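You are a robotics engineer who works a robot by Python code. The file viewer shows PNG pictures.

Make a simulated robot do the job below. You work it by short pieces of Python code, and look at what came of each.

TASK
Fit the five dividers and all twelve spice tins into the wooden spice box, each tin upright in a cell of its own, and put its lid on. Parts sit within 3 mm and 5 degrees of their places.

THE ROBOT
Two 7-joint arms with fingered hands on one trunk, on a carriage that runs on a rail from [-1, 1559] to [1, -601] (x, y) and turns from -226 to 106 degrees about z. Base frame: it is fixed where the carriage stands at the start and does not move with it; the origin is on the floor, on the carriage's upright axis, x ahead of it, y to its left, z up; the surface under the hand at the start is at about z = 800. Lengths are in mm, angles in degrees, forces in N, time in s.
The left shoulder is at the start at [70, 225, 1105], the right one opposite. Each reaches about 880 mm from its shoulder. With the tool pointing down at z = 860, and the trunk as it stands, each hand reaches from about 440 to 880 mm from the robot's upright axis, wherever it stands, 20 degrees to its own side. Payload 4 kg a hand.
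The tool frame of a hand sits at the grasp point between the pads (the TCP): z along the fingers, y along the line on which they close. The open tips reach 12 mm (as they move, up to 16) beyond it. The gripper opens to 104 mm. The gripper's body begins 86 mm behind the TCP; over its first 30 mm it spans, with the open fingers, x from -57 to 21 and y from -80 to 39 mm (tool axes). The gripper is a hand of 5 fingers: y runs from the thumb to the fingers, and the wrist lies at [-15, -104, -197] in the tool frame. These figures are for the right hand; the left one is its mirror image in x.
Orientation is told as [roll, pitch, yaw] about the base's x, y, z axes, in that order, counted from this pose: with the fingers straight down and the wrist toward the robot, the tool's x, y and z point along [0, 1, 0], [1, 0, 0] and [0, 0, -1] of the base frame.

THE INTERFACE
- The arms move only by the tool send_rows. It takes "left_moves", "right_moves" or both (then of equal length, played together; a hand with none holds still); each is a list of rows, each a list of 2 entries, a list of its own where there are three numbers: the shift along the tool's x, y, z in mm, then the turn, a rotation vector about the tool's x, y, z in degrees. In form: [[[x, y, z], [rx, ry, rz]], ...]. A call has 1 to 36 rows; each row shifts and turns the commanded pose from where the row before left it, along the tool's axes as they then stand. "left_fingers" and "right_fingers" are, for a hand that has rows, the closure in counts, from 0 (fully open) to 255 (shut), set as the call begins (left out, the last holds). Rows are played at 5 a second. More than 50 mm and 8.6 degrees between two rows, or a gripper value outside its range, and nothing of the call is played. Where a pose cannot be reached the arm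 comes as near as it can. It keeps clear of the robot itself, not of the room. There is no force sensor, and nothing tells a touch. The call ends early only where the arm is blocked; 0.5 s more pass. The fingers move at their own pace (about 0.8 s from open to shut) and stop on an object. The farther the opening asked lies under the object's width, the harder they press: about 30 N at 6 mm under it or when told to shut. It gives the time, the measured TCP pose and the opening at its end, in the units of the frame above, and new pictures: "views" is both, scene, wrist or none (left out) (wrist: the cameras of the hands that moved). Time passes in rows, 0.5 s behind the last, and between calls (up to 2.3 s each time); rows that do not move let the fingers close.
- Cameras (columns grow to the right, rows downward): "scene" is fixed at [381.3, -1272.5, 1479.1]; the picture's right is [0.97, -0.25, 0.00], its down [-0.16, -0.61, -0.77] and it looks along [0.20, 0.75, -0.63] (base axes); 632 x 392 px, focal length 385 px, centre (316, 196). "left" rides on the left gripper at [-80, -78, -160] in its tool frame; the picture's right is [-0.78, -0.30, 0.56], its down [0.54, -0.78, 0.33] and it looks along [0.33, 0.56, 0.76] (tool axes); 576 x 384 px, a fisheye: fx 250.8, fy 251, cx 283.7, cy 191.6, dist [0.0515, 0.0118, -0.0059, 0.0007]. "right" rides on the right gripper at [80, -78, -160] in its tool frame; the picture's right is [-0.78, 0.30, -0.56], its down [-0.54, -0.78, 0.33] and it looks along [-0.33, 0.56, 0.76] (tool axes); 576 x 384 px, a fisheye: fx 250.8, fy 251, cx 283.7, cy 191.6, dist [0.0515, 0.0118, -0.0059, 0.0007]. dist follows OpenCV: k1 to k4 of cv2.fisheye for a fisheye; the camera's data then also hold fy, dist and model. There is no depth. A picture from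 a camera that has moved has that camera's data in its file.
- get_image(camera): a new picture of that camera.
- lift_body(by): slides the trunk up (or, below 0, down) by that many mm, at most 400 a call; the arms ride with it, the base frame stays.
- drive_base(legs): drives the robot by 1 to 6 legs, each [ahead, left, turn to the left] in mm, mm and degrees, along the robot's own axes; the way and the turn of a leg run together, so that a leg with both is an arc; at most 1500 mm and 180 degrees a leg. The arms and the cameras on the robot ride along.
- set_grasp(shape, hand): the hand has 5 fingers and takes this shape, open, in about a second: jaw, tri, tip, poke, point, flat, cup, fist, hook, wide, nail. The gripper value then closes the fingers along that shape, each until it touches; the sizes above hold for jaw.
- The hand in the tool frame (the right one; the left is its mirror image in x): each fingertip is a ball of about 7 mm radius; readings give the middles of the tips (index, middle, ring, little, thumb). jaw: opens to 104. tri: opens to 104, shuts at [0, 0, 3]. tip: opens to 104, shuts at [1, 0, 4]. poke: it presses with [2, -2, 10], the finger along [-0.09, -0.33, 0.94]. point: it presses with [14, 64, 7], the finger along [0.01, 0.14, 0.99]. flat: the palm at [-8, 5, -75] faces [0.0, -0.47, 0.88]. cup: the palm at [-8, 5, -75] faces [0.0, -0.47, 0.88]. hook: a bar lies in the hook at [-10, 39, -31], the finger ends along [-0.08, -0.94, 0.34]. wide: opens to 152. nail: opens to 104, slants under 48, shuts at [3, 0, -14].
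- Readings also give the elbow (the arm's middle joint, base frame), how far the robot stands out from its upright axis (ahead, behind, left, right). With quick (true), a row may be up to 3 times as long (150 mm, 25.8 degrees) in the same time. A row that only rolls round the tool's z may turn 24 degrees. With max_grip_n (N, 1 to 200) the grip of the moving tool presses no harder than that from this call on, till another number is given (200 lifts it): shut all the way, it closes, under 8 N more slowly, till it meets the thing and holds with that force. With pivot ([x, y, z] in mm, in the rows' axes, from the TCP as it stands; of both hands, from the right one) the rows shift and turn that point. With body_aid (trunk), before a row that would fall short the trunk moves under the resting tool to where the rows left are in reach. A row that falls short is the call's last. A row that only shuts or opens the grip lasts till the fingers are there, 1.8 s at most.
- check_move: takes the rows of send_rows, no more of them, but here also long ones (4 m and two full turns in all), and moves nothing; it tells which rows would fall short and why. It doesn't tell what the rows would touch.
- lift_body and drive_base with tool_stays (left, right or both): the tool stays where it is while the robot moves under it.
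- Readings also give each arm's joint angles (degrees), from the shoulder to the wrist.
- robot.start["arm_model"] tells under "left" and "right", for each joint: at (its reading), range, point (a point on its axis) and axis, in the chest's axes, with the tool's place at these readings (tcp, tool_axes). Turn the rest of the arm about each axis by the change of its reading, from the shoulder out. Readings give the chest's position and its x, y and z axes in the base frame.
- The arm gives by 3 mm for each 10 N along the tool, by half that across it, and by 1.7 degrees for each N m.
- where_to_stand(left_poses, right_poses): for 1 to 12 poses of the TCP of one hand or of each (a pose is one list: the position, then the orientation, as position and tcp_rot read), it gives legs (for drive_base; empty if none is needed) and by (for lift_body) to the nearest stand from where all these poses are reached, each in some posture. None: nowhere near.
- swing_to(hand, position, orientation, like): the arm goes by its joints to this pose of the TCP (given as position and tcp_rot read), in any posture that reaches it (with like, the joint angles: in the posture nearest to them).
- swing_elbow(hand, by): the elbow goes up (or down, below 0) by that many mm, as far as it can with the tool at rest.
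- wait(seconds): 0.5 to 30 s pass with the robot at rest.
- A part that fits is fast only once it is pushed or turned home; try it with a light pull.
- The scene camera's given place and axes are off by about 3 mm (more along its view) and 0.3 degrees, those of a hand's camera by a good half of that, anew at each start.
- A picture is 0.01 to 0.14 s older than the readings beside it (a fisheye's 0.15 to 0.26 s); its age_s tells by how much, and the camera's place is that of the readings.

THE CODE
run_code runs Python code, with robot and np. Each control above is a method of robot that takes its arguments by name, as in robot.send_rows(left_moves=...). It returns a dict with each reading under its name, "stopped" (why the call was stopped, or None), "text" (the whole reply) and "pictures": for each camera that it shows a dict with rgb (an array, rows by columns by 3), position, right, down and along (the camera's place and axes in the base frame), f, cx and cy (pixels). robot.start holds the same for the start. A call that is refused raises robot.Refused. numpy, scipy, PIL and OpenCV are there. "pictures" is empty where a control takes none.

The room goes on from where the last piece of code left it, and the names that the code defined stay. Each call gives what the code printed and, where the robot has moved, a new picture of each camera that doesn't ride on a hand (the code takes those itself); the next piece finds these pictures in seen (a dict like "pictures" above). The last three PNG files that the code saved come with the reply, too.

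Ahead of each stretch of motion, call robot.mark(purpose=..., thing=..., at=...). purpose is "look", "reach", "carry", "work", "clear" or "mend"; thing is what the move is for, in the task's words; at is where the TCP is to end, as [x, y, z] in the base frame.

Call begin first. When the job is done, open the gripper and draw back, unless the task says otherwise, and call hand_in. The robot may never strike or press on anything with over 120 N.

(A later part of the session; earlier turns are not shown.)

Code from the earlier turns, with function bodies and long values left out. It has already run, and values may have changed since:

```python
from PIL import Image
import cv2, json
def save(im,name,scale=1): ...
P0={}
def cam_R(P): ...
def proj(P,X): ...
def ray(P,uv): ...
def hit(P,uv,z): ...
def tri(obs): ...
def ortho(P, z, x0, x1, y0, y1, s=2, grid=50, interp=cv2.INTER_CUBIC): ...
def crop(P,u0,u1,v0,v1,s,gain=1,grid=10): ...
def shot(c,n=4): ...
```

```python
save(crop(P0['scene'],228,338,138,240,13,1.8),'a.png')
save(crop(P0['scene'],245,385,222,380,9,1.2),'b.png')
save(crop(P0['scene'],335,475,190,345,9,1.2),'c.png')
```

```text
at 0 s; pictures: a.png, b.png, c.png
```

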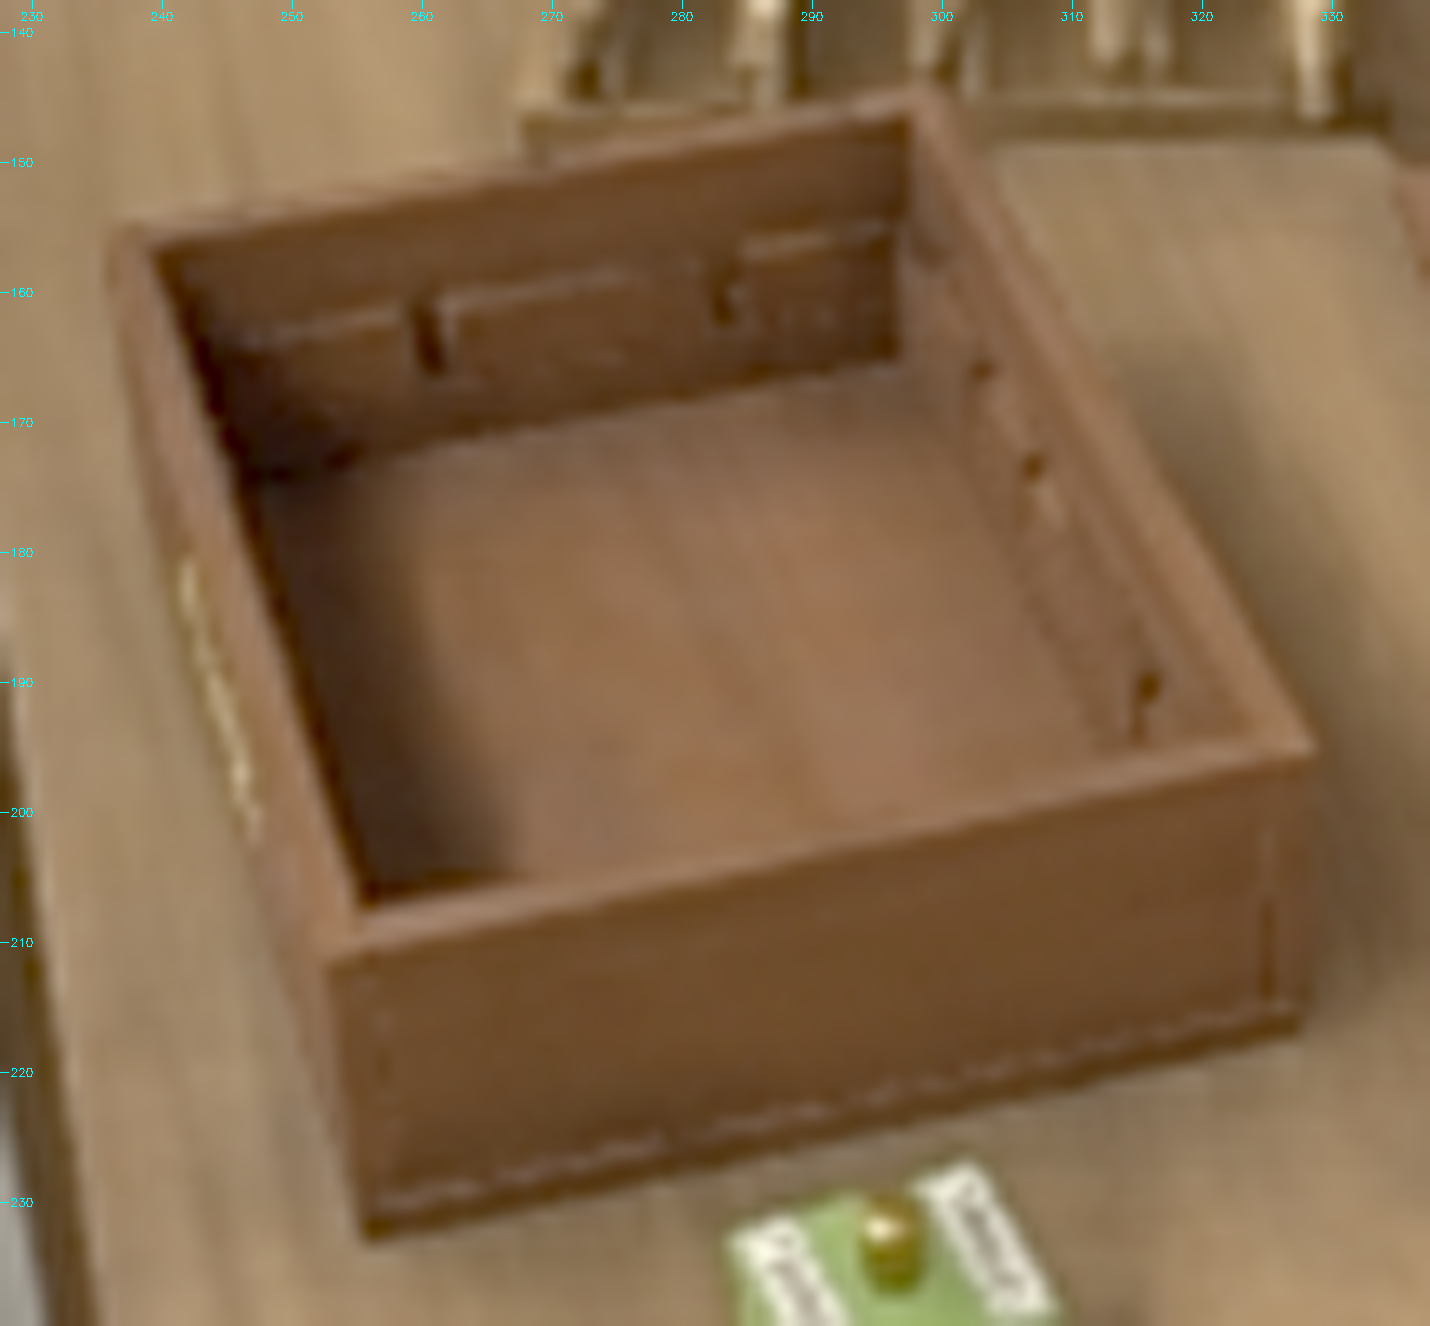

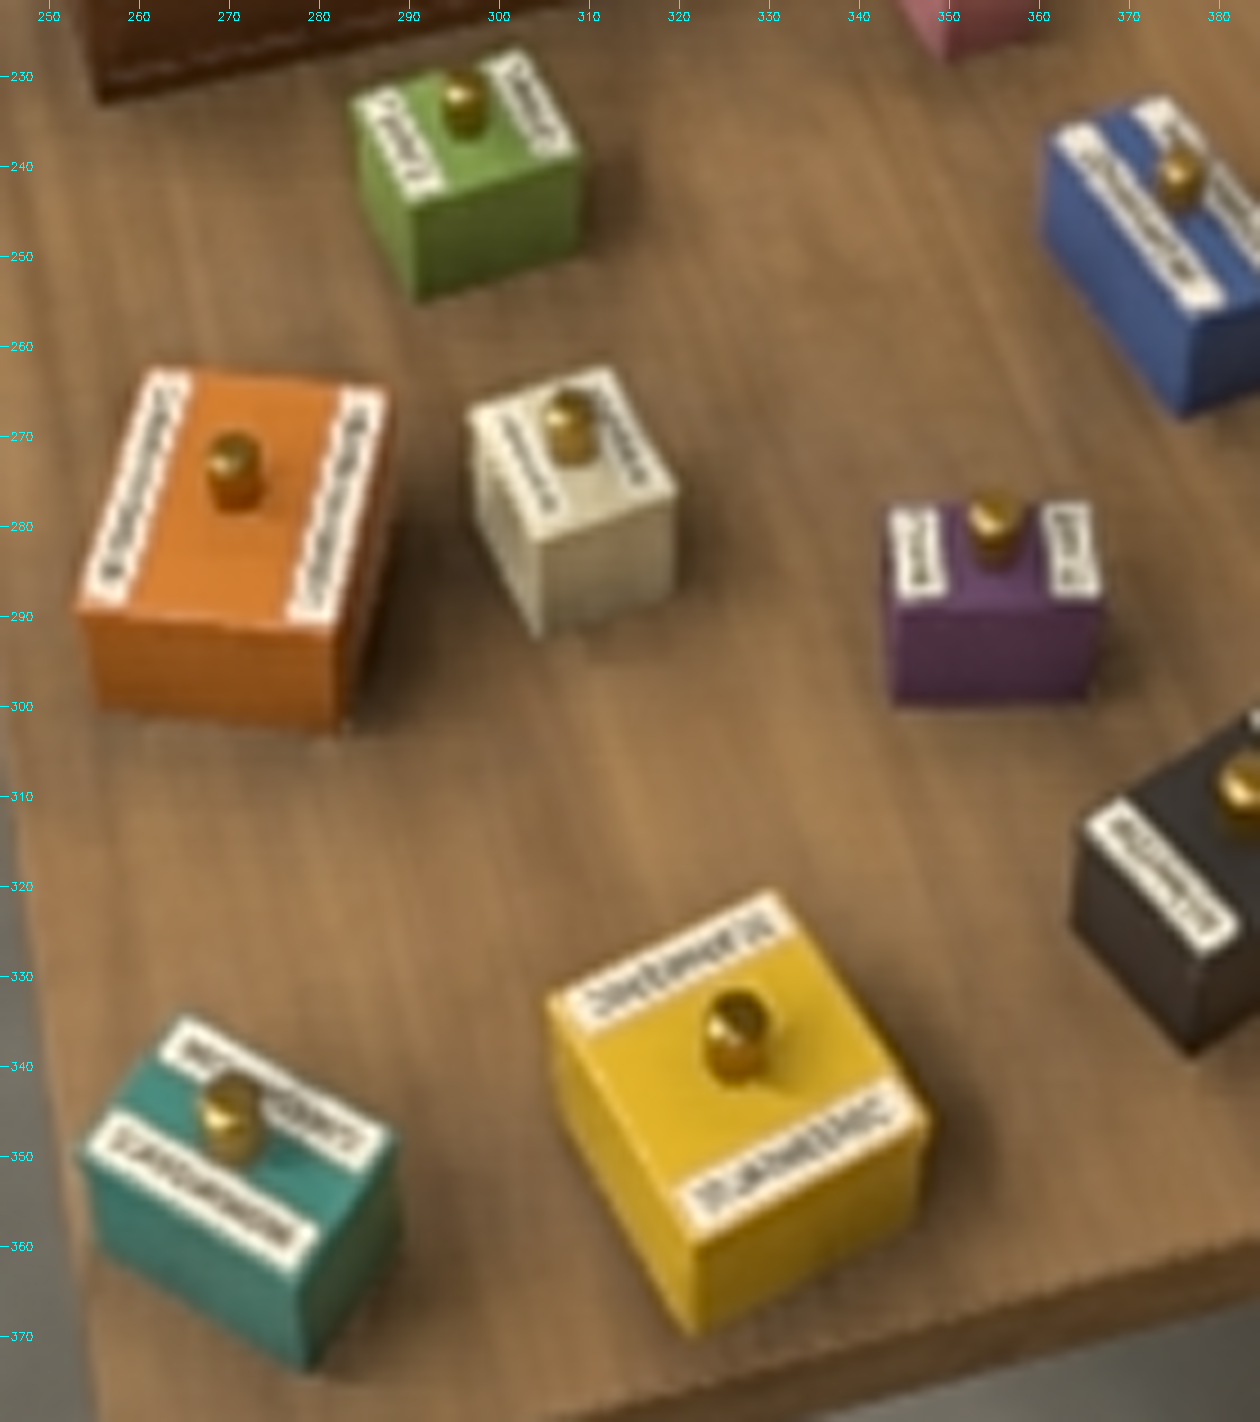

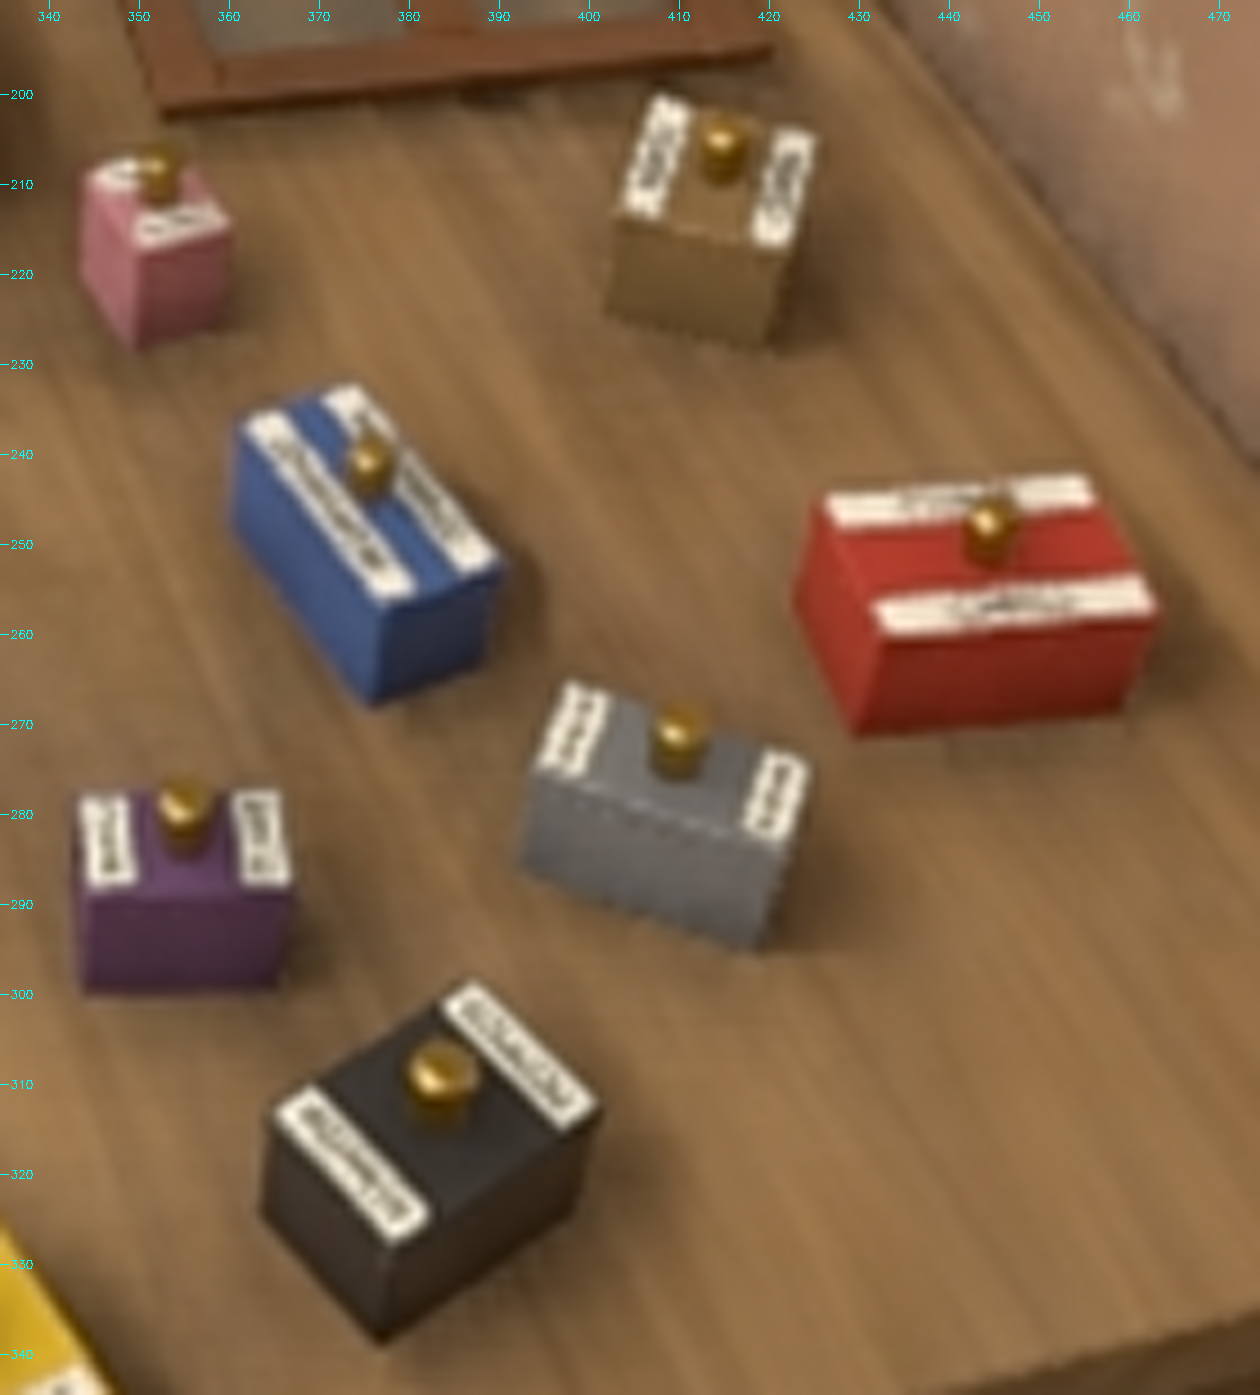

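```python
from scipy.optimize import least_squares
def cp(u0,v0,s): return lambda x,y:(u0+x/s-.5,v0+y/s-.5)
S,L,R=P0['scene'],P0['left'],P0['right']
rb=cp(95,105,8); sb=cp(228,138,13)
np.set_printoptions(precision=1,suppress=True,linewidth=160)
print('box')
for n,a,b in [('out far-left',(525,95),(935,82)),('out far-right',(1352,597),(1318,752)),('out near-right',(1122,1245),(328,962)),('out near-left',(72,733),(108,228)),
 ('in far-left',(528,142),(912,120)),('in far-right',(1312,620),(1245,728)),('in near-right',(1093,1208),(362,912)),('in near-left',(128,714),(152,252)),
 ('bot near-right',(1003,1290),(362,1246)),('floor far-left',(503,290),(900,362)),
 ('slot L1',(283,545),(425,305)),('slot L2',(432,325),(722,268)),('slotF1',(708,335),(982,368)),('slotF2',(830,420),(1033,465)),('slotF3',(1095,570),(1148,685))]:
    print(n,*tri([(R,rb(*a)),(S,sb(*b))]))
rr=cp(30,15,10); lr=cp(325,135,7)
print('div')
for n,a,b in [('5 left',(812,105),(75,460)),('5 right',(1372,668),(1003,97)),('5 s1',(950,246),(317,362)),('5 s2',(1038,336),(466,303)),('5 s3',(1234,533),(790,181)),
 ('4 left',(722,226),(231,588)),('4 right',(1137,660),(963,320)),('3 left',(560,292),(275,775)),('3 right',(971,745),(1046,512)),
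 ('2 left',(329,293),(187,1006)),('2 right',(888,941),(1268,676)),('2 s1',(437,423),(414,950)),('2 s2',(622,640),(783,842)),('2 s3',(717,750),(965,783)),
 ('1 left',(208,455),(362,1179)),('1 right',(620,955),(1196,950)),
 ('4 h1',(835,437),(494,545)),('4 h2',(994,607),(771,445)),('3 h1',(645,477),(497,745)),('3 h2',(805,657),(787,651)),('rack nl',(130,582),(362,1268)),('rack nr',(592,1160),(1247,1027))]:
    print(n,*tri([(R,rr(*a)),(L,lr(*b))]))
```

```text
box
out far-left [ 583.4 -305.3  875.3] [array([-0.3,  0.6]), array([ 0.3, -0.3])]
out far-right [ 602.4 -557.   871.7] [array([-0.3,  0.6]), array([ 0.4, -0.4])]
out near-right [ 412.4 -569.7  871.9] [array([-0.7,  1.9]), array([ 1.4, -0.7])]
out near-left [ 393.6 -316.4  873. ] [array([-0.1,  0.2]), array([ 0.1, -0. ])]
in far-left [ 576.  -312.7  870.5] [array([-0.2,  0.5]), array([ 0.2, -0.2])]
in far-right [ 589.1 -549.   873.1] [array([-0.1,  0.1]), array([ 0.1, -0.1])]
in near-right [ 418.4 -559.3  873. ] [array([-0.4,  1. ]), array([ 0.7, -0.3])]
in near-left [ 403.1 -323.3  870.2] [array([-0.4,  0.8]), array([ 0.5, -0.2])]
bot near-right [ 409.4 -569.3  798.1] [array([-0.3,  0.8]), array([ 0.6, -0.3])]
floor far-left [ 570.6 -319.8  810. ] [array([-0.4,  0.9]), array([ 0.5, -0.4])]
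slot L1 [ 461.6 -323.9  847.1] [array([-0.5,  1. ]), array([ 0.6, -0.4])]
slot L2 [ 531.1 -318.7  843.1] [array([-0.6,  1.5]), array([ 0.8, -0.7])]
slotF1 [ 576.7 -375.6  843.3] [array([-0.1,  0.1]), array([ 0.1, -0.1])]
slotF2 [ 578.  -414.4  842.6] [array([ 0.2, -0.4]), array([-0.3,  0.2])]
slotF3 [ 583.2 -495.9  843.9] [array([-0., -0.]), array([-0.,  0.])]
div
5 left [746.2 -21.8 848.3] [array([ 0.5, -0.1]), array([-0.1,  0.8])]
5 right [ 692.6 -250.5  850.8] [array([ 0.2, -0.1]), array([0. , 0.4])]
5 s1 [732.8 -85.  847.9] [array([ 0.7, -0.3]), array([-0. ,  1.1])]
5 s2 [ 725.  -122.1  847. ] [array([ 0.7, -0.3]), array([0. , 1.2])]
5 s3 [ 705.8 -199.9  848.2] [array([ 0.4, -0.2]), array([0. , 0.7])]
4 left [695.8 -41.5 848.4] [array([ 0.5, -0.1]), array([-0.1,  0.8])]
4 right [ 656.  -210.7  850.8] [array([ 0.4, -0.2]), array([0. , 0.8])]
3 left [652.1 -31.1 847.8] [array([ 0.4, -0.1]), array([-0.1,  0.7])]
3 right [ 611.9 -200.3  851.2] [array([ 0.7, -0.2]), array([-0. ,  1.2])]
2 left [615.1   9.3 847.5] [array([ 0.3, -0. ]), array([-0.2,  0.5])]
2 right [ 560.6 -220.2  850.4] [array([ 0.3, -0.1]), array([-0. ,  0.6])]
2 s1 [603.5 -41.9 846.5] [array([ 0.2, -0. ]), array([-0.1,  0.3])]
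2 s2 [ 585.7 -120.3  845.6] [array([ 0.1, -0. ]), array([-0. ,  0.2])]
2 s3 [ 576.5 -157.8  846.6] [array([ 0.2, -0.1]), array([-0. ,  0.3])]
1 left [563.8 -10.3 846.3] [array([ 0.6, -0. ]), array([-0.3,  0.9])]
1 right [ 524.3 -180.   848.7] [array([ 0.4, -0.1]), array([-0.1,  0.7])]
4 h1 [679.3 -98.4 826.4] [array([ 0.3, -0.1]), array([-0.1,  0.5])]
4 h2 [ 663.6 -164.4  827.3] [array([ 0.4, -0.1]), array([-0. ,  0.6])]
3 h1 [637.6 -76.2 827.6] [array([ 0.5, -0.1]), array([-0.1,  0.7])]
3 h2 [ 622.4 -142.4  826.5] [array([ 0.3, -0.1]), array([-0.1,  0.6])]
rack nl [547.2   6.9 808.7] [array([0.3, 0. ]), array([-0.2,  0.4])]
rack nr [ 502.4 -189.1  809.7] [array([ 0.4, -0.1]), array([-0.1,  0.7])]
at 0 s; pictures: none, as the robot has not moved
```

```python
tb=cp(245,222,9); tc=cp(335,190,9)
# top corners in order (cyclic; edge 0-1 is along the labels), bottom corners by index
TC={
'green':(tb,[(350,98),(417,207),(583,155),(521,48)],{1:(417,303),2:(579,250)}),
'orange':(tb,[(151,366),(76,608),(340,627),(393,388)],{1:(100,712),2:(340,733)}),
'cream':(tb,[(467,411),(536,541),(680,493),(609,365)],{1:(538,640),2:(675,592),0:(474,510)}),
'purple':(tb,[(886,508),(893,603),(1106,600),(1090,500)],{1:(891,708),2:(1092,703)}),
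'teal':(tb,[(76,1153),(301,1274),(400,1134),(181,1013)],{0:(99,1251),1:(311,1375),2:(408,1232)}),
'yellow':(tb,[(697,1243),(936,1120),(776,887),(545,1003)],{0:(691,1339),1:(919,1216),3:(551,1105)}),
'pink':(tc,[(136,250),(235,226),(180,148),(84,170)],{0:(136,352),1:(229,328),3:(81,272)}),
'brown':(tc,[(658,92),(620,213),(786,249),(820,131)],{1:(605,318),2:(768,350)}),
'blue':(tc,[(237,420),(383,606),(506,566),(354,382)],{0:(231,523),1:(372,710),2:(490,668)}),
'red':(tc,[(882,638),(1162,614),(1089,473),(818,493)],{0:(856,740),1:(1124,715),3:(793,598)}),
'grey':(tc,[(568,679),(534,770),(784,847),(812,757)],{1:(519,874),2:(759,953)}),
'black':(tc,[(270,1109),(395,1246),(604,1108),(473,978)],{0:(259,1212),1:(381,1347),2:(581,1210)}),
}
def rect(cx,cy,yaw,a,b):
    c,s=np.cos(np.radians(yaw)),np.sin(np.radians(yaw))
    return np.array([[cx+c*p-s*q,cy+s*p+c*q] for p,q in [(-a/2,-b/2),(a/2,-b/2),(a/2,b/2),(-a/2,b/2)]])
TIN={}
for n,(f,top,bot) in TC.items():
    W=np.array([hit(S,f(*p),838)[:2] for p in top]); d=W[1]-W[0]; e=W[3]-W[0]
    sg=np.sign(d[0]*e[1]-d[1]*e[0])
    def res(p):
        Q=rect(p[0],p[1],p[2],p[3],sg*p[4]); r=[]
        for i in range(4): r+=list(proj(S,[*Q[i],p[5]])-f(*top[i]))
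        for i,uv in bot.items(): r+=list(proj(S,[*Q[i],799])-f(*uv))
        return r
    o=least_squares(res,[*W.mean(0),np.degrees(np.arctan2(d[1],d[0])),np.linalg.norm(d),np.linalg.norm(e),838])
    TIN[n]=o.x; print(n,o.x,round(np.sqrt(np.mean(o.fun**2)),2))
```

```text
green [ 498.7 -639.3  -80.8   43.4   46.8  834.9] 0.26
orange [ 421.2 -746.8 -111.2   71.2   58.8  838.2] 0.32
cream [ 499.6 -752.5  -81.3   42.4   36.2  836.1] 0.12
purple [ 585.9 -807.1 -102.9   27.7   47.7  837.9] 0.16
teal [ 394.4 -905.8  -44.1   52.5   34.3  837.8] 0.21
yellow [ 494.5 -913.3   14.9   54.4   59.3  837.3] 0.29
pink [ 652.4 -594.7    6.3   29.4   36.   837.6] 0.21
brown [ 809.2 -623.6 -125.1   55.    45.8  837.8] 0.27
blue [ 667.8 -714.3  -79.8   71.4   34.9  837.3] 0.2
red [ 809.  -773.2   -8.5   70.6   47.7  837.4] 0.13
grey [ 704.5 -814.7 -128.    29.5   58.1  837.9] 0.18
black [ 615.1 -887.7  -70.    40.1   58.6  837.5] 0.16
at 0 s; pictures: none, as the robot has not moved
```

```python
import time
from scipy.spatial.transform import Rotation as Ro
AM=robot.start['arm_model']
R0=np.array([[0,1,0],[1,0,0],[0,0,-1.]]).T
def rpy2R(r): return Ro.from_euler('xyz',r,degrees=True).as_matrix()@R0
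def R2rpy(Rm): return Ro.from_matrix(Rm@R0.T).as_euler('xyz',degrees=True)
def fk(h,q,pts=False):
    m=AM[h]; Rm=np.eye(3); t=np.zeros(3); PP=[]
    for i in range(7):
        a=np.array(m['axis'][i]); a=a/np.linalg.norm(a); p=np.array(m['point'][i])
        PP.append(Rm@p+t)
        Ri=Ro.from_rotvec(a*np.radians(q[i]-m['at'][i])).as_matrix()
        t=Rm@(p-Ri@p)+t; Rm=Rm@Ri
    pos=Rm@np.array(m['tcp'])+t; Rt=Rm@np.array(m['tool_axes']).T
    return (pos,Rt,PP) if pts else (pos,Rt)
def ik(h,pos,Rt,chest,head=0,q0=None,w=0.02):
    Rc=Ro.from_euler('z',head,degrees=True).as_matrix()
    p=Rc.T@(np.array(pos)-chest); Rr=Rc.T@Rt
    rg=np.array(AM[h]['range']); mid=rg.mean(1); half=(rg[:,1]-rg[:,0])/2
    q0=np.array(AM[h]['at'] if q0 is None else q0,float)
    def f(q):
        a,b=fk(h,q)
        return np.r_[a-p,Ro.from_matrix(b@Rr.T).as_rotvec()*300,w*100*((q-mid)/half)**3]
    o=least_squares(f,np.clip(q0,rg[:,0]+1,rg[:,1]-1),bounds=(rg[:,0],rg[:,1]),max_nfev=60)
    q=o.x
    return q,np.linalg.norm(o.fun[:6]),np.min(np.minimum(q-rg[:,0],rg[:,1]-q))
for h in ['left','right']:
    print(fk(h,robot.start[h+'_joint angles'],True))
print('div1 holes',hit(R,rr(333,693),826.5),hit(R,rr(492,885),826.5))
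print([a for a in dir(robot) if not a.startswith('_')])
```

```text
(array([624.3, -25.7, -34. ]), array([[-0.,  1.,  0.],
       [ 1.,  0.,  0.],
       [ 0.,  0., -1.]]), [array([ 70., 155.,   0.]), array([ 70., 225.,   0.]), array([169.3, 218.2, -22. ]), array([403.7, 189.9, -58.1]), array([453.6, 126.3,   7.9]), array([519.7, -11. , 163.3]), array([552.9, -10.9, 119.3])])
(array([ 370.5, -503.7,   37.7]), array([[ 0.,  1.,  0.],
       [ 1., -0., -0.],
       [-0.,  0., -1.]]), [array([  70., -155.,    0.]), array([  70., -225.,    0.]), array([  34.2, -314.9,   32.2]), array([ -32. , -528.3,  116.6]), array([  62.3, -537.3,  160.4]), array([ 265.9, -518.3,  234.8]), array([ 299. , -518.5,  190.9])])
div1 holes [545.2 -69.1 826.5] [ 530.8 -134.   826.5]
['Refused', 'start']
at 0 s; pictures: none, as the robot has not moved
```

```python
def fkfast_make(h):
    m=AM[h]; A=np.array(m['axis']); A=A/np.linalg.norm(A,axis=1)[:,None]; Pp=np.array(m['point']); at=np.array(m['at'])
    K=[np.array([[0,-a[2],a[1]],[a[2],0,-a[0]],[-a[1],a[0],0]]) for a in A]; K2=[k@k for k in K]
    tcp=np.array(m['tcp']); TA=np.array(m['tool_axes']).T; I=np.eye(3)
    def f(q):
        Rm=I; t=np.zeros(3); ax=np.zeros((7,3)); pt=np.zeros((7,3)); d=np.radians(q-at)
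        for i in range(7):
            ax[i]=Rm@A[i]; pt[i]=Rm@Pp[i]+t
            Ri=I+np.sin(d[i])*K[i]+(1-np.cos(d[i]))*K2[i]
            t=Rm@(Pp[i]-Ri@Pp[i])+t; Rm=Rm@Ri
        pos=Rm@tcp+t
        return pos,Rm@TA,ax,pt
    return f
FK={h:fkfast_make(h) for h in AM}
def ik(h,pos,Rt,chest,head=0,q0=None,it=60,ns=1.0):
    Rc=Ro.from_euler('z',head,degrees=True).as_matrix()
    p=Rc.T@(np.array(pos)-chest); Rr=Rc.T@Rt
    rg=np.array(AM[h]['range']); mid=rg.mean(1); half=(rg[:,1]-rg[:,0])/2
    q=np.array(AM[h]['at'] if q0 is None else q0,float)
    for k in range(it):
        a,b,ax,pt=FK[h](q)
        e=np.r_[p-a,cv2.Rodrigues(Rr@b.T)[0].ravel()*300]
        J=np.r_[np.cross(ax,a-pt).T,ax.T*300]
        Ji=J.T@np.linalg.inv(J@J.T+100*np.eye(6))
        dq=Ji@e
        if k<it-8: dq+= (np.eye(7)-np.linalg.pinv(J)@J)@(-0.25*ns*((q-mid)/half)**5)
        dq=np.degrees(dq); dq*=min(1,15/max(np.abs(dq).max(),1e-9))
        q=np.clip(q+dq,rg[:,0],rg[:,1])
    a,b,ax,pt=FK[h](q)
    err=np.linalg.norm(np.r_[p-a,cv2.Rodrigues(Rr@b.T)[0].ravel()*300])
    return q,err,np.min(np.minimum(q-rg[:,0],rg[:,1]-q)),Rc@pt[3]+chest
for h in ['left','right']:
  for by in [-300,-450]:
    for cz in [1105,1250,1400]:
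        ch=np.array([0,by,cz])
        out=[]
        for nm,p in [('rack',(588,-105,840)),('box',(490,-438,840))]:
            row=[]
            for yaws in [[0,-45,-90,-135,-176,-193],[0,45,94,135,167,184]]:
                q=np.array([40,40,-20,80,40,-60,0.])
                rr_=[]
                for yaw in yaws:
                    q,e,mg,el=ik(h,p,rpy2R([0,0,yaw]),ch,0,q,40)
                    rr_.append('%3d'%mg if e<1 else '  x')
                row.append(rr_)
            out.append(nm+' '+' '.join(row[0][::-1]+['|']+row[1][1:]))
        print(h,by,cz,'   '.join(out))
```

```text
left -300 1105 rack   0   1  13  35  45  29 |  12  11   x   x   x   box   x   3  20  32  32  10 |   6   x   x   x   x
left -300 1250 rack   x   6  18  40  56  43 |  19   6   1   5   x   box   x   x  15  29  30  16 |   3   x   x   x   x
left -300 1400 rack   x   x   x  26  53  42 |  29  16   x   x   x   box   x   x   x  20  24  13 |   x   x   x   x   x
left -450 1105 rack   x   x   5  25  46  40 |  19   9   7   x   x   box   7  12  28  43  28  10 |  15   0   x   x   x
left -450 1250 rack   x   x   x  31  56  51 |  28  13   9   8   x   box  13  17  33  50  39  27 |  10   x   x   x   x
left -450 1400 rack   x   x   x   x  47  54 |  38  25   x   x   x   box   x   x  26  42  44  31 |  17   4   x   x   x
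right -300 1105 rack   x   x   x   x   x   8 |  19  12   x   x   x   box   x   x   x   3  12  16 |  23  42  24  13  10
right -300 1250 rack   x   x   x   x   x   4 |  15   x   x   x   x   box   x   x   x   2  16  28 |  34  48  29  19  16
right -300 1400 rack   x   x   x   x   x   x |   x   x   x   x   x   box   x   0   3  12  26  42 |  57  53  34  23  14
right -450 1105 rack   x   x   x   x   x   x |   x   x   x   x   x   box   x   x   x   2  14   9 |  30  46  28  15   9
right -450 1250 rack   x   x   x   x   x   x |   x   x   x   x   x   box   x   x   x   x   9  26 |  41  46  33  20  14
right -450 1400 rack   x   x   x   x   x   x |   x   x   x   x   x   box   x   x   x   2  15  28 |  41  38  22   x   x
at 0 s; pictures: none, as the robot has not moved
```

```python
h='right'
for by in [0,-100,-200]:
    for cz in [1105,1200,1300,1400]:
        ch=np.array([0,by,cz]); row=[]
        for p,yaw in [((719,-136,840),-13),((719,-136,930),-13),((588,-105,840),-13),((544,-95,840),-13),((538,-436,840),4),((538,-436,930),4),((469,-441,840),4),((494,-376,840),94),((500,-496,840),94),((469,-441,840),140),((469,-441,840),184),((469,-441,930),184),((632,-116,840),167),((632,-116,930),167),((494,-376,840),-86)]:
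            q=np.array([40,40,-20,80,40,-60,0.])
            for f_ in [0,.5,1]:
                q,e,mg,el=ik(h,p,rpy2R([0,0,yaw*f_]),ch,0,q,35)
            row.append('%3d'%mg if e<1 else '  x')
        print(by,cz,' '.join(row))
```

```text
0 1105  35  33  26  24  40  38  28  25  15   6   2   x   x   x   5
0 1200  38  35  26  21  45  40  34  30  20  11   4   2   x   x   x
0 1300  33  38  39  35  57  46  45  34  23  16   x   4   x   x  19
0 1400   7  32  34  35  65  58  62  37   x   x   x   x   x   x  27
-100 1105  32  32  25  23  30  29  17  32  23  12   5   x   x   x   8
-100 1200  28  31  23  17  36  30  23  37  28  17  11   5   x   x   7
-100 1300  21  27  29  29  47  37  35  42  32  21  13  11   x   x  14
-100 1400   x  20  25  26  59  48  52  47  33  25   2  12   x   x  21
-200 1105  16  16  23  22  25  24  12  39  30  17   8   3   x   x   8
-200 1200  11  15  21  20  31  25  18  43  35  22  13   8   x   x   2
-200 1300   x  10  17  17  42  32  30  48  40  26  18  13   x   x   9
-200 1400   x   x   8  12  52  44  47  55  45  30  14  18   x   x  15
at 0 s; pictures: none, as the robot has not moved
```

```python
h='right'
tests=[((719,-136,840),-13),((719,-136,930),-13),((544,-95,840),-13),((538,-436,840),4),((494,-376,840),94),((500,-496,840),94),((469,-441,840),184),((469,-441,920),184),((494,-376,840),-86),((494,-376,920),-86)]
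for by,hd,cz in [(-100,0,1280),(-100,10,1300),(-150,10,1300),(-200,10,1300),(-150,20,1330),(-220,20,1330),(-300,20,1300),(-300,30,1300),(-400,35,1300),(-150,10,1360)]:
    ch=np.array([0,by,cz]); row=[]; qs=[]
    for p,yaw in tests:
        q=np.array([40,40,-20,80,40,-60,0.])
        for f_ in [0,.33,.66,1]:
            q,e,mg,el=ik(h,p,rpy2R([0,0,yaw*f_]),ch,hd,q,30)
        row.append('%3d'%mg if e<1 else '  x'); qs.append((q,el))
    print(by,hd,cz,' '.join(row))
    if (by,hd,cz)==(-150,10,1300):
        for t,(q,el) in zip(tests,qs): print('    ',t,q,el)
```

```text
-100 0 1280  23  28  28  44  41  31  15  10  13   6
-100 10 1300  35  37  29  41  47  34  16  11  15   9
-150 10 1300  29  34  27  38  51  40  18  13  12   7
     ((719, -136, 840), -13) [ 50.1   6.6 -55.1  49.8   8.8 -64.8  66.3] [ 375.8 -335.1 1090.9]
     ((719, -136, 930), -13) [ 55.4  11.8 -56.7  63.4  15.6 -77.4  65.5] [ 396.1 -362.4 1118.4]
     ((544, -95, 840), -13) [ 25.6   6.5 -48.8  87.9 -11.5 -87.5  69.6] [ 268.1 -354.9  999.4]
     ((538, -436, 840), 4) [ -2.9  52.5 -17.8 105.7  26.1 -52.2  38.1] [ 162.5 -619.8 1087.4]
     ((494, -376, 840), 94) [ 21.8  57.3 -41.   88.7  96.5 -63.1 -77.3] [ 241.5 -619.2 1124.8]
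     ((500, -496, 840), 94) [ 13.3  59.2 -24.4  75.6 100.6 -74.9 -94.7] [ 216.5 -632.5 1127.8]
     ((469, -441, 840), 184) [  56.2   52.8  -84.8   78.5   93.5  -96.3 -149. ] [ 335.1 -582.2 1178.4]
     ((469, -441, 920), 184) [  65.9   58.5  -87.3   88.1   99.5 -101.8 -144. ] [ 331.9 -603.8 1221.3]
     ((494, -376, 840), -86) [   7.2  -10.1    5.4   99.6  -49.  -101.7   79.5] [ 158.7 -292.1  970. ]
     ((494, -376, 920), -86) [  12.3  -15.6    8.4  109.   -57.8 -107.3   66.1] [ 180.7 -256.6  983.6]
-200 10 1300  22  28  25  36  52  45  19  14  10   4
-150 20 1330  37  35  30  38  54  40   x  15  15   9
-220 20 1330  30  35  27  35  50  55  23  17  11   6
-300 20 1300  19  26  22  30  44  48  22  17   6   0
-300 30 1300  33  29  22  25  38  37  24  18   6   1
-400 35 1300  23  30  23  25  37  38  27   x   3   x
-150 10 1360  23  31  29  47  55  42  18  17  17  11
at 0 s; pictures: none, as the robot has not moved
```

```python
LOG=[]; VIEWS={}
ST=dict(robot.start)
def upd(r):
    global ST
    ST.update({k:v for k,v in r.items() if k!='pictures'}); LOG.append({k:v for k,v in r.items() if k not in('pictures','text')})
    if r.get('stopped'): print('STOPPED:',r['stopped'])
    return r
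def view(name,c,n=6):
    P=shot(c,n); P['cam']=c
    if c!='scene': P['tcp']=np.array(ST[c+'_position']); P['rot']=np.array(ST[c+'_tcp_rot'])
    VIEWS[name]=P; return P
for c in P0:
    P0[c]['cam']=c; VIEWS[c[0]+'0']=P0[c]
    if c!='scene': P0[c]['tcp']=np.array(ST[c+'_position']); P0[c]['rot']=np.array(ST[c+'_tcp_rot'])
robot.mark(purpose='reach',thing='first long divider',at=[719,-136,840])
r=upd(robot.lift_body(by=195))
r=upd(robot.drive_base(legs=[[-13,-149,10]]))
r=upd(robot.set_grasp(shape='tri',hand='right'))
print(r['text'])
view('r1','right'); view('l1','left'); view('s1','scene')
save(VIEWS['r1']['rgb'],'a.png',2); save(VIEWS['l1']['rgb'],'b.png',2)
```

```text
t: 5.7
left_position: [618.3, -65.3, 1265.0]
left_tcp_rot: [0.0, 0.0, 10.1]
left_opening: 103.4
left_shape: jaw
left_fingertips: [[-5.8, 58.4, 4.3], [11.4, 59.3, 3.8], [28.6, 60.1, -0.2], [43.2, 57.6, -19.4], [-0.5, -59.2, 1.7]]
left_joint angles: [77.7, -3.8, -39.0, 79.3, 23.7, -112.9, 43.1]
left_elbow: [363.3, 108.4, 1240.3]
right_position: [453.6, -579.2, 1337.8]
right_tcp_rot: [-0.1, 0.1, 10.0]
right_opening: 102.1
right_shape: tri
right_fingertips: [[9.1, 57.5, 2.7], [-8.5, 59.4, 4.6], [-26.5, -7.6, -50.4], [-36.9, -9.6, -55.8], [0.0, -58.8, 2.1]]
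right_joint angles: [47.8, 118.2, -22.4, 107.1, 114.4, -73.3, 5.3]
right_elbow: [63.9, -675.3, 1414.8]
trunk travel left (down, up): [-793.0, 147.0]
robot x, y, heading: [1.7, -150.5, 10.2]
stands out: [700.0, 241.0, 1920.0, 684.0]
chest position: [-1.0, -148.5, 1298.3]
chest axes: [[0.9846, 0.1747, 0.0], [-0.1747, 0.9846, -0.0003], [0.0, 0.0003, 1.0]]
at 6 s; pictures: scene, a.png, b.png
```

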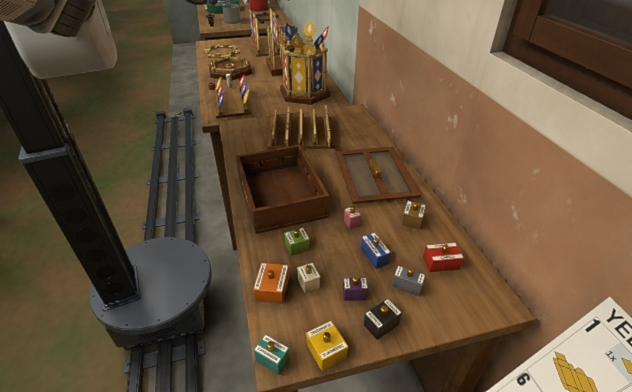

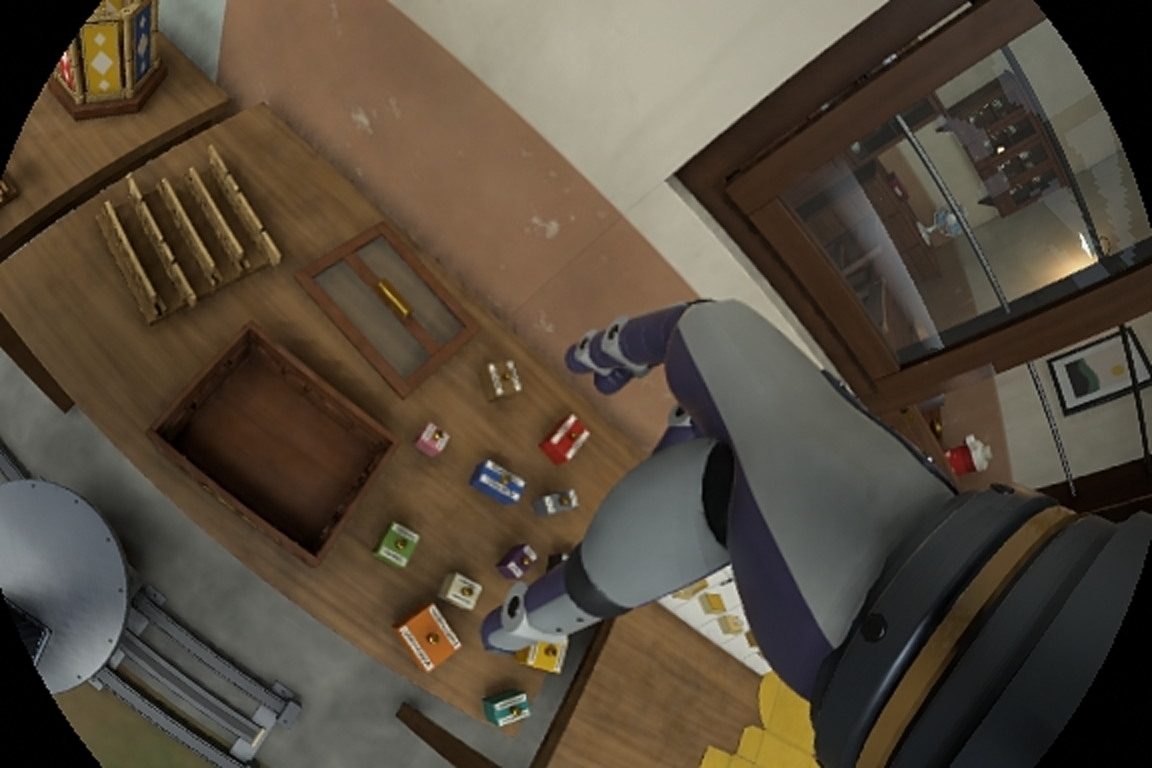

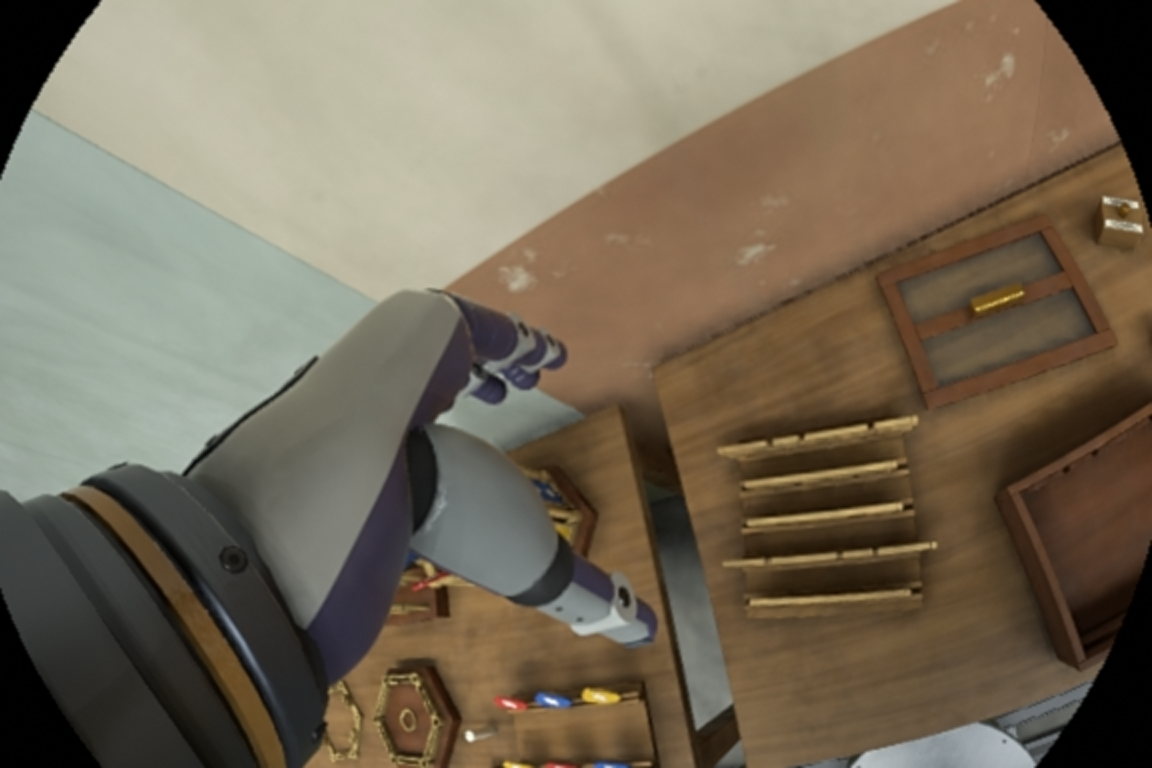

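```python
from scipy.spatial.transform import Slerp
def pose(h): return np.array(ST[h+'_position'],float),rpy2R(ST[h+'_tcp_rot'])
def mkpath(p0,Rs,wps,vmax=42,wmax=8.0,blend=25,acc=14,vend=None):
    """wps: list of (pos, rpy[, vmax]); gives poses along a blended path with eased speed"""
    ps=[np.array(p0,float)]+[np.array(w[0],float) for w in wps]
    r0=R2rpy(Rs); rs=[r0]+[np.array(w[1],float) for w in wps]
    rs[0]=r0.copy(); rs[0][2]+=360*np.round((CURYAW[0]-r0[2])/360)
    vs=[w[2] if len(w)>2 else vmax for w in wps]
    X=[];V=[]
    k=vmax/wmax
    for i in range(len(wps)):
        a=np.r_[ps[i],rs[i]*k]; b=np.r_[ps[i+1],rs[i+1]*k]
        Lg=max(np.linalg.norm(b[:3]-a[:3]),np.linalg.norm(b[3:]-a[3:])); n=max(int(Lg*2),2)
        X+=[a+(b-a)*j/n for j in range(n)]; V+=[vs[i]]*n
    X.append(np.r_[ps[-1],rs[-1]*k]); V.append(vs[-1]); X=np.array(X); V=np.array(V,float)
    if blend and len(wps)>1:
        m=int(blend*2); m=min(m,len(X)-2)
        Xp=np.r_[2*X[0]-X[m:0:-1],X,2*X[-1]-X[-2:-m-2:-1]]
        w=np.hanning(2*m+1); w/=w.sum()
        X=np.stack([np.convolve(Xp[:,j],w,'valid') for j in range(6)],1)
    ds=np.maximum(np.linalg.norm(np.diff(X[:,:3],axis=0),axis=1),np.linalg.norm(np.diff(X[:,3:],axis=0),axis=1))+1e-9
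    v=V.copy(); v[0]=min(v[0],4); v[-1]=min(v[-1],3)
    for i in range(1,len(v)): v[i]=min(v[i],np.sqrt(v[i-1]**2+2*acc*ds[i-1]))
    for i in range(len(v)-2,-1,-1): v[i]=min(v[i],np.sqrt(v[i+1]**2+2*acc*ds[i]))
    T=np.r_[0,np.cumsum(ds/((v[1:]+v[:-1])/2))]; n=max(int(np.ceil(T[-1])),1)
    tt=np.linspace(0,T[-1],n+1)[1:]
    Y=np.stack([np.interp(tt,T,X[:,j]) for j in range(6)],1)
    return [(y[:3],rpy2R(y[3:]/k)) for y in Y]
def torows(p,Rm,path):
    rows=[]
    for q,Q in path:
        rows.append([[round(float(x),3) for x in Rm.T@(q-p)],[round(float(x),4) for x in Ro.from_matrix(Rm.T@Q).as_rotvec(degrees=True)]]); p,Rm=q,Q
    return rows
YAW={'left':10.,'right':10.}; CURYAW=[0]
def plan(h,wps,start=None,**k):
    p,Rm=pose(h) if start is None else start
    CURYAW[0]=YAW[h]
    return torows(p,Rm,mkpath(p,Rm,wps,**k))
def check(h,wps,**k):
    rows=plan(h,wps,**k); r=robot.check_move(**{h+'_moves':rows[:36]}); print(len(rows),'rows:',r['text']); return r
def show(h):
    print('t',ST['t'],h,ST[h+'_position'],ST[h+'_tcp_rot'],'open',ST[h+'_opening'],'q',ST[h+'_joint angles'],'chest',ST['chest position'])
def move(h,wps,fingers=None,grip=None,start=None,quiet=False,**k):
    rows=plan(h,wps,start=start,**k)
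    for i in range(0,len(rows),36):
        a={h+'_moves':rows[i:i+36],'views':'none'}
        if fingers is not None: a[h+'_fingers']=int(fingers)
        if grip is not None: a['max_grip_n']=grip
        r=upd(robot.send_rows(**a))
        if r.get('stopped'): print(r['text']); break
    y=ST[h+'_tcp_rot'][2]; YAW[h]=y+360*np.round((wps[-1][1][2]-y)/360)
    if not quiet: show(h)
    return r
def fingers(h,c,grip=None):
    a={h+'_moves':[[[0,0,0],[0,0,0]]],h+'_fingers':int(c),'views':'none'}
    if grip is not None: a['max_grip_n']=grip
    r=upd(robot.send_rows(**a)); show(h); print(ST[h+'_fingertips']); return r
r=check('right',[((560,-470,950),(0,0,4)),((719,-136,890),(0,0,-13.2))])
```

```text
22 rows: every row is in reach
right fingertips at the last pose, as now bent (base frame): [[778.0, -141.0, 888.0], [775.0, -159.0, 887.0], [707.0, -160.0, 941.0], [702.0, -171.0, 947.0], [662.0, -123.0, 889.0]]
at 6 s; pictures: scene
```

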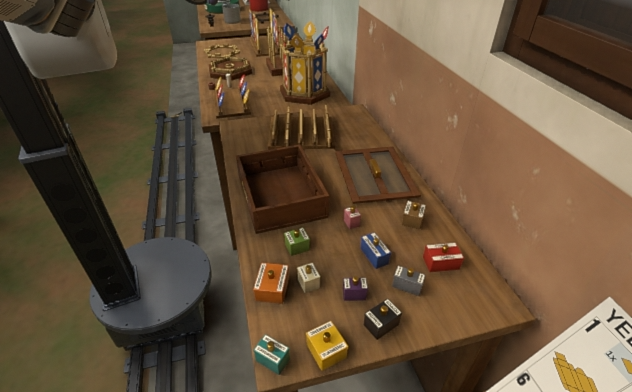

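```python
robot.mark(purpose='reach',thing='first long divider',at=[719,-136,840])
r=move('right',[((555,-460,945),(0,0,2))],fingers=190)
print(ST['right_fingertips'])
P=view('r2','right'); view('s2','scene')
save(crop(P,0,576,0,384,2.5,1.4,50),'a.png'); save(crop(VIEWS['s2'],200,400,0,240,6,1.3,20),'b.png')
print({k:v for k,v in P.items() if k!='rgb'})
```

```text
t 8.7 right [556.4, -460.8, 944.8] [0.1, 0.0, 2.1] open 25.3 q [27.3, 78.7, -49.4, 113.3, 40.6, -49.4, 56.2] chest [-0.9, -148.9, 1298.3]
[[8.4, 20.3, 4.3], [-9.2, 19.8, 3.4], [-24.4, -7.2, -55.2], [-36.3, -7.7, -61.6], [0.3, -20.9, 3.1]]
{'position': array([ 475.9, -383.5, 1104.9]), 'right': array([ 0.3, -0.8,  0.6]), 'down': array([-0.8, -0.6, -0.3]), 'along': array([ 0.6, -0.3, -0.8]), 'f': 250.8, 'cx': 283.7, 'cy': 191.6, 'fy': 251.0, 'dist': array([ 0.1,  0. , -0. ,  0. ]), 'model': 'fisheye', 'age_s': 0.16, 'sd': 2.2723388671875, 'cam': 'right', 'tcp': array([ 556.4, -460.8,  944.8]), 'rot': array([0.1, 0. , 2.1])}
at 9 s; pictures: scene, a.png, b.png
```

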